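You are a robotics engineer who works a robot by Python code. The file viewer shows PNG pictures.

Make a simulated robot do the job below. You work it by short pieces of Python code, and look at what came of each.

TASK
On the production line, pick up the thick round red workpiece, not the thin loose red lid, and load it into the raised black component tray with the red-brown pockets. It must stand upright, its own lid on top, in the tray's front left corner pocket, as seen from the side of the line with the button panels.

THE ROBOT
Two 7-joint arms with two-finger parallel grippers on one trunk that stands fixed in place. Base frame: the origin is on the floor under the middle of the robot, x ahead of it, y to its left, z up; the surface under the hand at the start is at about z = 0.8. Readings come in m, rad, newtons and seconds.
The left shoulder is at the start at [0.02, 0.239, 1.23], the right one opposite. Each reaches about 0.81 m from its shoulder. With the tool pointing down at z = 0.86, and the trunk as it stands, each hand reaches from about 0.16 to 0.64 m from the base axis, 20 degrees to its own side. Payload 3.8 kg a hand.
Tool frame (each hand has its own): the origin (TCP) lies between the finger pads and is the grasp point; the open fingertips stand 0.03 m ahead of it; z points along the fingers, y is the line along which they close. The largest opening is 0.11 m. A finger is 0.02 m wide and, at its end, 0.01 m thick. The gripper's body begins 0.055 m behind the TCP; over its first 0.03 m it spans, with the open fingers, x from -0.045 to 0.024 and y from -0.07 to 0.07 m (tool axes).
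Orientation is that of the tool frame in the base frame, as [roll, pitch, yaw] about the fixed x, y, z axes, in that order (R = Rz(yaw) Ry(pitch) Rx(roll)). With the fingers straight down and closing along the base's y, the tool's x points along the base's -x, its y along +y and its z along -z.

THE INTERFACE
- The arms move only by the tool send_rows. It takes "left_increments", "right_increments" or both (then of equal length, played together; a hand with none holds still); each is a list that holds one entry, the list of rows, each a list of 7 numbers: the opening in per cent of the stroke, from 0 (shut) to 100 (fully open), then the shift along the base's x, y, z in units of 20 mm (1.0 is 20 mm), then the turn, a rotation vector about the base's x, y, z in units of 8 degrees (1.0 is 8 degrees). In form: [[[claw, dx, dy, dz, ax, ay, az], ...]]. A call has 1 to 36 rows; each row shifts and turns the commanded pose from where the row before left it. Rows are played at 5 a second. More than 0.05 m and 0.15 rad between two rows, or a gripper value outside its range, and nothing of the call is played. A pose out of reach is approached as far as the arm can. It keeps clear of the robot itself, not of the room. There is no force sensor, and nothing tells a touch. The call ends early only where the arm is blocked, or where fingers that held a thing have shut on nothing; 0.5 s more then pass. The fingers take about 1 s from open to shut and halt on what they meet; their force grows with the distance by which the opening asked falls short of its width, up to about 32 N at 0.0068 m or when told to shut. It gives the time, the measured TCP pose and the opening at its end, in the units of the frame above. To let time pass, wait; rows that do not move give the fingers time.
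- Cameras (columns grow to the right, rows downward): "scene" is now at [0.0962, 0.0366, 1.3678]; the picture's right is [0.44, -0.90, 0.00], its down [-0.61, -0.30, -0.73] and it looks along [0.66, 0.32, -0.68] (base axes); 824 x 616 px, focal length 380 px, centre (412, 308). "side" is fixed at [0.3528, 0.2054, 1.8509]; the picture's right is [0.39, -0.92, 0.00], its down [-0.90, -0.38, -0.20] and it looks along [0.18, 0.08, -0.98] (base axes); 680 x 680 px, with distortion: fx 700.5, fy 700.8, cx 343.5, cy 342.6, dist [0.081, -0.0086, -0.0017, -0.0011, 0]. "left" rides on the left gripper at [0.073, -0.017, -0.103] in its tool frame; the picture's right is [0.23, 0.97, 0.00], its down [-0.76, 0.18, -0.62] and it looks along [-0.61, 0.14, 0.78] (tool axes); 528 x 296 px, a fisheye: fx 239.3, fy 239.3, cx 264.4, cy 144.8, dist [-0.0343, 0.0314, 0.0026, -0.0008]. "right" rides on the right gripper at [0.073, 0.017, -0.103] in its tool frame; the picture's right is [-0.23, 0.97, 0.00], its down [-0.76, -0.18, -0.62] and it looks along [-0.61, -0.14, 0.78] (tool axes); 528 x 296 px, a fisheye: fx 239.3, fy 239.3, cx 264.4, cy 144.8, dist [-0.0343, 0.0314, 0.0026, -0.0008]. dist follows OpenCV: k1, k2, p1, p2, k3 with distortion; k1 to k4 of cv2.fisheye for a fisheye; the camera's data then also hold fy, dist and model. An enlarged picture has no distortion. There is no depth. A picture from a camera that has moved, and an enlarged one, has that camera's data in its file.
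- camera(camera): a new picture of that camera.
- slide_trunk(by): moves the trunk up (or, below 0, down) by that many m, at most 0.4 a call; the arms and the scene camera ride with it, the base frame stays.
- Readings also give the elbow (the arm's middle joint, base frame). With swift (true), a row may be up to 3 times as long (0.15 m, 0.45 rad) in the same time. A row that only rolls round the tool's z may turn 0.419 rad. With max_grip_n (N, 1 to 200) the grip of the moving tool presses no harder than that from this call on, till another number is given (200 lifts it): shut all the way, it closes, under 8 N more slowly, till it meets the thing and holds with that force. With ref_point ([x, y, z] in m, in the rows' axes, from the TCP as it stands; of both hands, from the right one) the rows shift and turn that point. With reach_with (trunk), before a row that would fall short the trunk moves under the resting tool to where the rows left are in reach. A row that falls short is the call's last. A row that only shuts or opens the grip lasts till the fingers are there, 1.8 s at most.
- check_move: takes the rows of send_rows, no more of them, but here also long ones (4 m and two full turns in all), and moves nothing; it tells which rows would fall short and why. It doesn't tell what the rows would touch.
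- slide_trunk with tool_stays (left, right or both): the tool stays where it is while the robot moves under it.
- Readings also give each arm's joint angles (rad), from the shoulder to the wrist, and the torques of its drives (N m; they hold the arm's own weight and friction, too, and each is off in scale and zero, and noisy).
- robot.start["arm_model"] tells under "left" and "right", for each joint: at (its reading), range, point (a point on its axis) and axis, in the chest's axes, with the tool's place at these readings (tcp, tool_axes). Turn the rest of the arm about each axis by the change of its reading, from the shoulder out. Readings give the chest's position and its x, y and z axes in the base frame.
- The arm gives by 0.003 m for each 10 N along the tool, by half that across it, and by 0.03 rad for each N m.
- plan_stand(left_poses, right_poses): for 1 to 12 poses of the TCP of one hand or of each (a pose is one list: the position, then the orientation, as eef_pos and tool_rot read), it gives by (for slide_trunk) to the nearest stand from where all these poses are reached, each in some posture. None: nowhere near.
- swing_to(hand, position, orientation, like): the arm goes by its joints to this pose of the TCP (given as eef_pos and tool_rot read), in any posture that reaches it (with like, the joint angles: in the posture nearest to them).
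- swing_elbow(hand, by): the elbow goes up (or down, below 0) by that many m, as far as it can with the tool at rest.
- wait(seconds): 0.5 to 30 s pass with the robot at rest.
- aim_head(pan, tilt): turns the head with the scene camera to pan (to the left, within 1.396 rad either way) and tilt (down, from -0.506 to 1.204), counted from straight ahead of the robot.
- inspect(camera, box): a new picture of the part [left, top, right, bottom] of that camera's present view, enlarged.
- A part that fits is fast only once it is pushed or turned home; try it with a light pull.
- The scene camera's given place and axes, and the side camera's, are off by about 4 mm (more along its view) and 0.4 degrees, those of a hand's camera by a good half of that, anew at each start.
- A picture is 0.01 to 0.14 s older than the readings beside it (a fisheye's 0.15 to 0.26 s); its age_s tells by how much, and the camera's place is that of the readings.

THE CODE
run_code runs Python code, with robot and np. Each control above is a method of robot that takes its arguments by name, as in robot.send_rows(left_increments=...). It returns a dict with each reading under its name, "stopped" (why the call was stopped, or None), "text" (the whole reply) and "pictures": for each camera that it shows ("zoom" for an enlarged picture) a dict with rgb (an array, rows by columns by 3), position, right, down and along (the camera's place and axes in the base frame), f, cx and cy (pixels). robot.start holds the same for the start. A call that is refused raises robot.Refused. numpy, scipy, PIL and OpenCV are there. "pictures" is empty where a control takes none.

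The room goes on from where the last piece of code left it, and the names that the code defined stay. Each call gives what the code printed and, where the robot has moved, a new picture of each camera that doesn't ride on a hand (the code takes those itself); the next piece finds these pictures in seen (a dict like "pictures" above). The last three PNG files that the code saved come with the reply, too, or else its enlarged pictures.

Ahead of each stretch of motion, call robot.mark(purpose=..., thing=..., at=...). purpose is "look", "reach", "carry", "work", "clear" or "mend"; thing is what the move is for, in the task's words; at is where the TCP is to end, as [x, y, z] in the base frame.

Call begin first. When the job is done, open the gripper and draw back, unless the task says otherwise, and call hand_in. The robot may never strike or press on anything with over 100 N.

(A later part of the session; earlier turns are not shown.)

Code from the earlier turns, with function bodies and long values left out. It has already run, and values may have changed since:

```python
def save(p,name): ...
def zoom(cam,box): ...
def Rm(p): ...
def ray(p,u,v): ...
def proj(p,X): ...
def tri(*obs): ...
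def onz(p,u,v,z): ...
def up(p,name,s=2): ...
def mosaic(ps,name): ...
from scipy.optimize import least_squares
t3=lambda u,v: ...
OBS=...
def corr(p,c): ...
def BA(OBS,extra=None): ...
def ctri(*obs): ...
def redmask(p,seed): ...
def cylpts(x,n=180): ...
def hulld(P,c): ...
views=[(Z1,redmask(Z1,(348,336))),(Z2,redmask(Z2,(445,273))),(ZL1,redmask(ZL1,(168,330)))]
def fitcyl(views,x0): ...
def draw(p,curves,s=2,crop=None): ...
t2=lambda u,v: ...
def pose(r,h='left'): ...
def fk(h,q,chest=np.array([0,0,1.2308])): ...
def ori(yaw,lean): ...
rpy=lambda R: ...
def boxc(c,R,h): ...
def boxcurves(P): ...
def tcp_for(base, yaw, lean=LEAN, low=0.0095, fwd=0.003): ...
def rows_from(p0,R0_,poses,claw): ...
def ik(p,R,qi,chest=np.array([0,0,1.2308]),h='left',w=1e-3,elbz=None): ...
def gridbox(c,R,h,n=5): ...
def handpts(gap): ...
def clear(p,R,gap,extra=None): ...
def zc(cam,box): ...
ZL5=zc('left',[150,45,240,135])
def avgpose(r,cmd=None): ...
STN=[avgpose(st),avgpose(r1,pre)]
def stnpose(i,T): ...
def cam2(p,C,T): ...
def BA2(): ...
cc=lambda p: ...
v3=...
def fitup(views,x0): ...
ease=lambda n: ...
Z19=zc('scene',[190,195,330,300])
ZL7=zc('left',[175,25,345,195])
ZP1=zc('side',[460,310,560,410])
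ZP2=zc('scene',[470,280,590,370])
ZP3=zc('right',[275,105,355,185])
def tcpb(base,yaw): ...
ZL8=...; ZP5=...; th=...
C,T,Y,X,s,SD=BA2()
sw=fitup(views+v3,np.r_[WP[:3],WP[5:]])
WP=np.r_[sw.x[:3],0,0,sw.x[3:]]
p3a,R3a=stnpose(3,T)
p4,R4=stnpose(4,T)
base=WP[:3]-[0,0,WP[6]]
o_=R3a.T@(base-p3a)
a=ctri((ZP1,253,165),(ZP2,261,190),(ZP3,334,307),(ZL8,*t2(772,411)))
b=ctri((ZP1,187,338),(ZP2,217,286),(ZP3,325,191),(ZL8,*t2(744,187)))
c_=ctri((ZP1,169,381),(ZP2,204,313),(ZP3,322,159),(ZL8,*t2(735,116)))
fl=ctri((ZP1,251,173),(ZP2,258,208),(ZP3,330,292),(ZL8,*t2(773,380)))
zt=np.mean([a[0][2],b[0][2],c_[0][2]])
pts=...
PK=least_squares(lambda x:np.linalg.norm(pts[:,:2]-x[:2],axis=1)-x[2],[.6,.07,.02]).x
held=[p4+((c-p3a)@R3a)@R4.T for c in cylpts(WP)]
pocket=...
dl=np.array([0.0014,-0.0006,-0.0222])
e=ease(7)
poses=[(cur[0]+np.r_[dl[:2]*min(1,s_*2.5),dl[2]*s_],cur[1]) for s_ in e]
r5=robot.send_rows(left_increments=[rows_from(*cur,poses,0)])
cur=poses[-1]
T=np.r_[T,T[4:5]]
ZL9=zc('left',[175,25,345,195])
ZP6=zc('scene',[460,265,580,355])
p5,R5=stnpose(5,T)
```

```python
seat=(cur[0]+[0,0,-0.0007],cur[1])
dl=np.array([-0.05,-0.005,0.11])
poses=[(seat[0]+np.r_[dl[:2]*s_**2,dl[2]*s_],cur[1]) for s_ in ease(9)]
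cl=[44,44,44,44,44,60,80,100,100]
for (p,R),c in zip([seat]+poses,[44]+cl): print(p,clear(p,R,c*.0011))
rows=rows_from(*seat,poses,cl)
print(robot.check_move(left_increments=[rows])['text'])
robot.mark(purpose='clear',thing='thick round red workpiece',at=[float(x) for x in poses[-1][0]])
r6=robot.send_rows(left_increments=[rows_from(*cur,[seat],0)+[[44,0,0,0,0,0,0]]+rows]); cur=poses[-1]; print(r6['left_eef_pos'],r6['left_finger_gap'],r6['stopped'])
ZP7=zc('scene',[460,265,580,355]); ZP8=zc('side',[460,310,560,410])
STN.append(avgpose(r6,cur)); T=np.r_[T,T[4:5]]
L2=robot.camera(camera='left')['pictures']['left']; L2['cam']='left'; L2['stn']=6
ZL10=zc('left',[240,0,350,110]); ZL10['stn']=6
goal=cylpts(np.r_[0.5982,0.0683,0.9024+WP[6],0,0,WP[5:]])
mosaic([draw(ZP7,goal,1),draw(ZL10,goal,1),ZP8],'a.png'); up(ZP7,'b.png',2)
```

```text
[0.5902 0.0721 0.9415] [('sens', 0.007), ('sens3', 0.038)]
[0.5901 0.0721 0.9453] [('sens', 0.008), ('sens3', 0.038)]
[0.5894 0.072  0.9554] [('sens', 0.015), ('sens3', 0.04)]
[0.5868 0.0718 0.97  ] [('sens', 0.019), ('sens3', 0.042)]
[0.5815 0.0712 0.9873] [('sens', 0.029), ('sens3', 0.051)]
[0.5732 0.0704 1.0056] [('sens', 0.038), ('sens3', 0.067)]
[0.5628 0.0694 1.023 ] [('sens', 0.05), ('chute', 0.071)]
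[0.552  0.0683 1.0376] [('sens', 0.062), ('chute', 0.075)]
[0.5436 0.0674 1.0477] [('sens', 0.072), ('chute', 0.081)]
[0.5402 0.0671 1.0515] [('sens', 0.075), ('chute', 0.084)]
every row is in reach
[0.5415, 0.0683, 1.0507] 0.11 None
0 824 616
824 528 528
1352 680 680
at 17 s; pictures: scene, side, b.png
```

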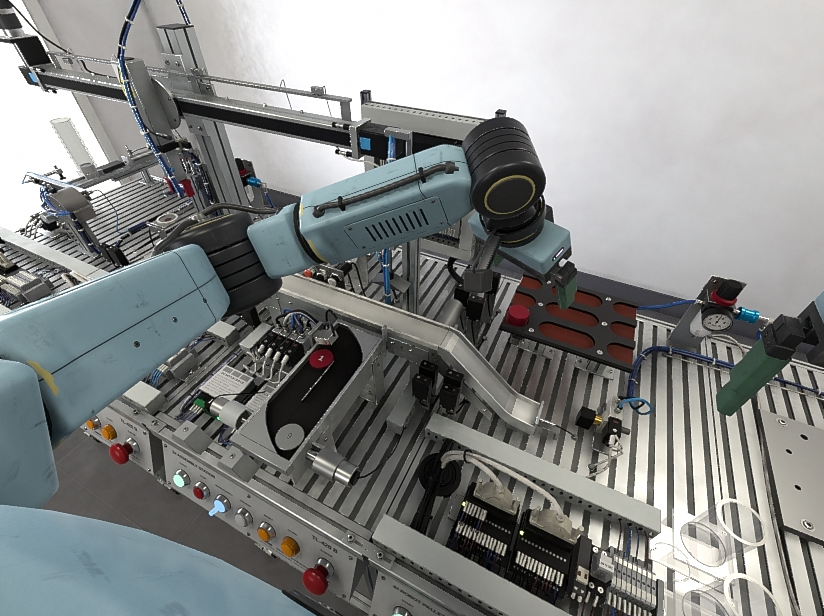

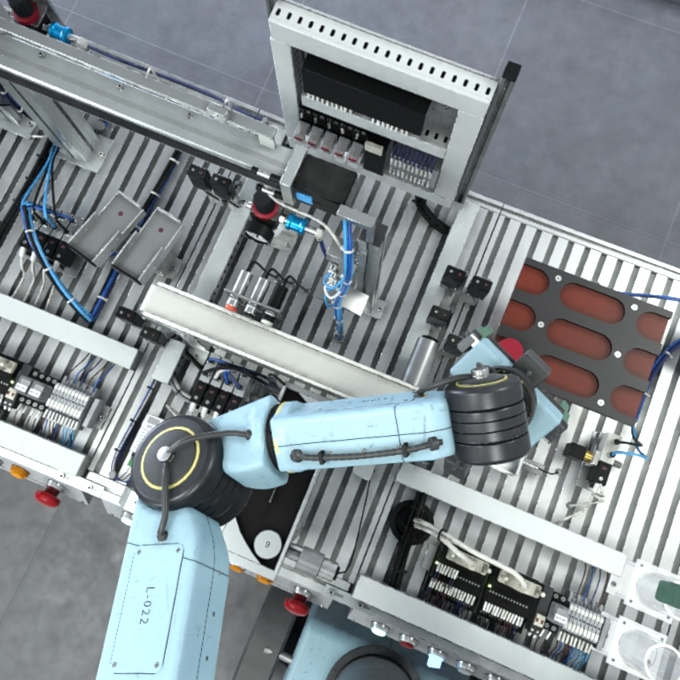

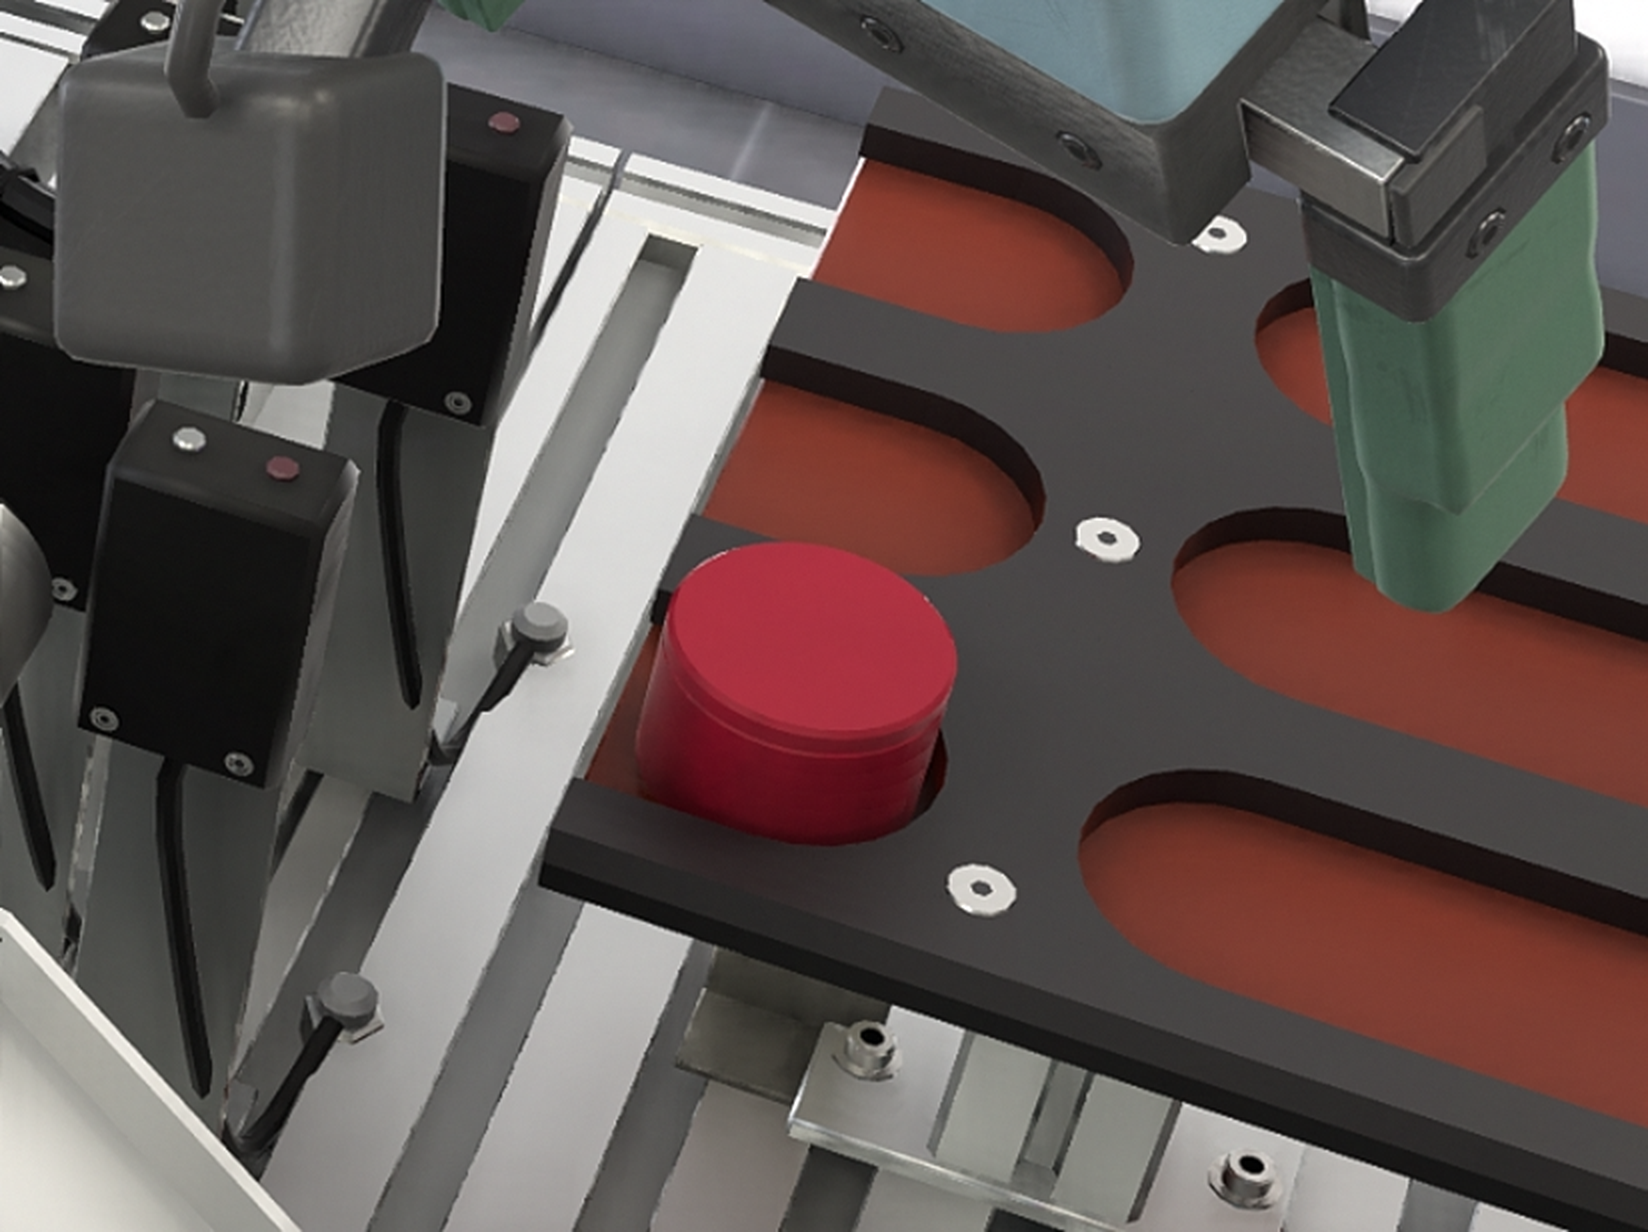

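View /workdir/runs/start0/a.png

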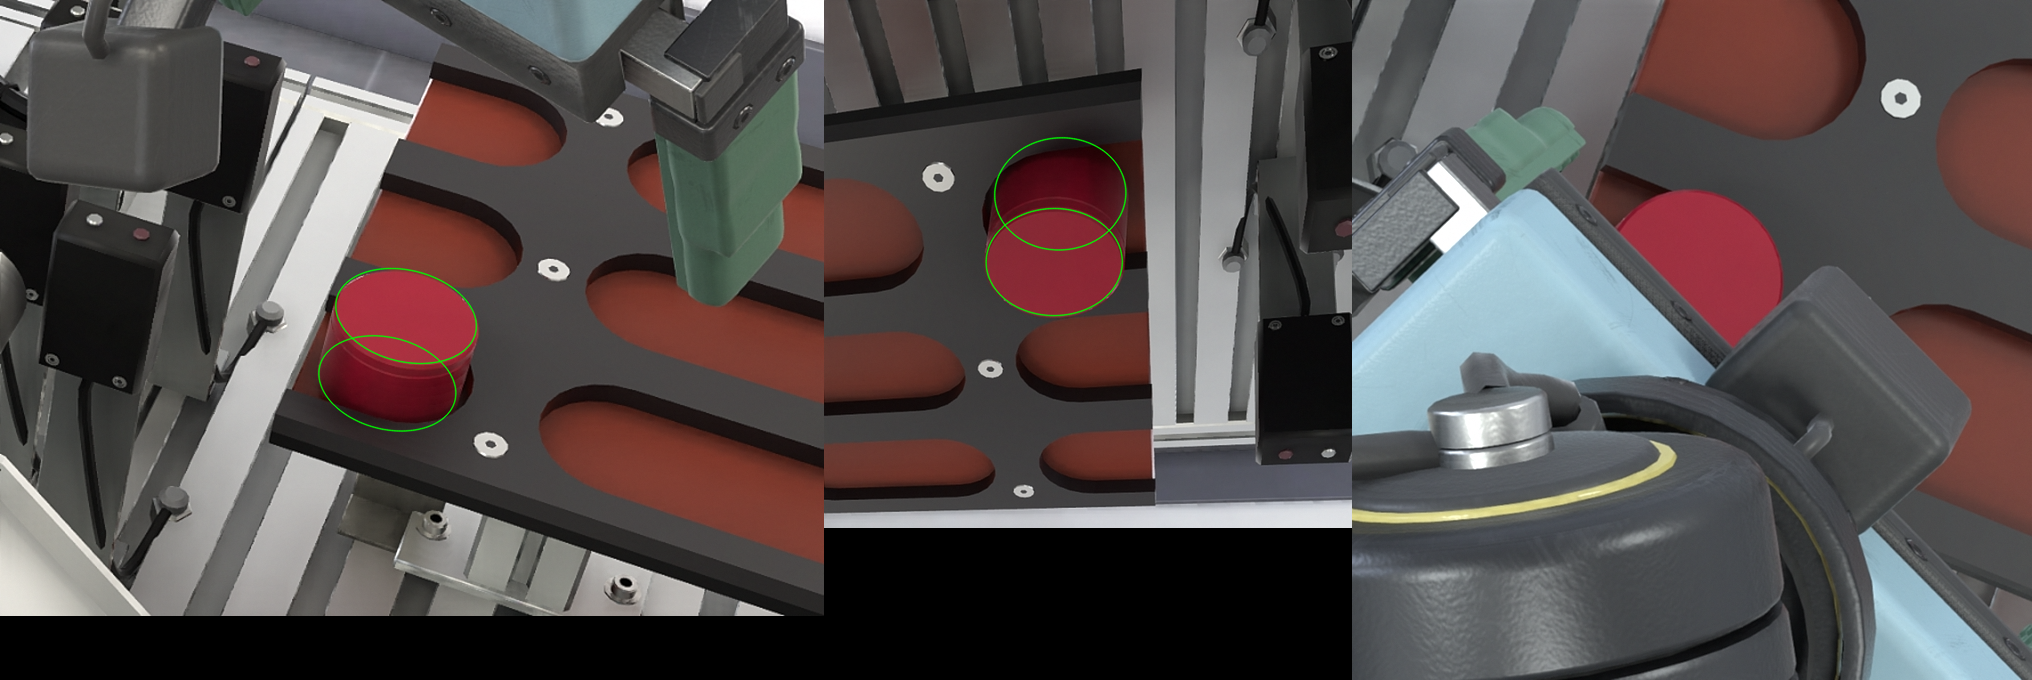

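Request:
hand_in()

```text
Handed in.
```

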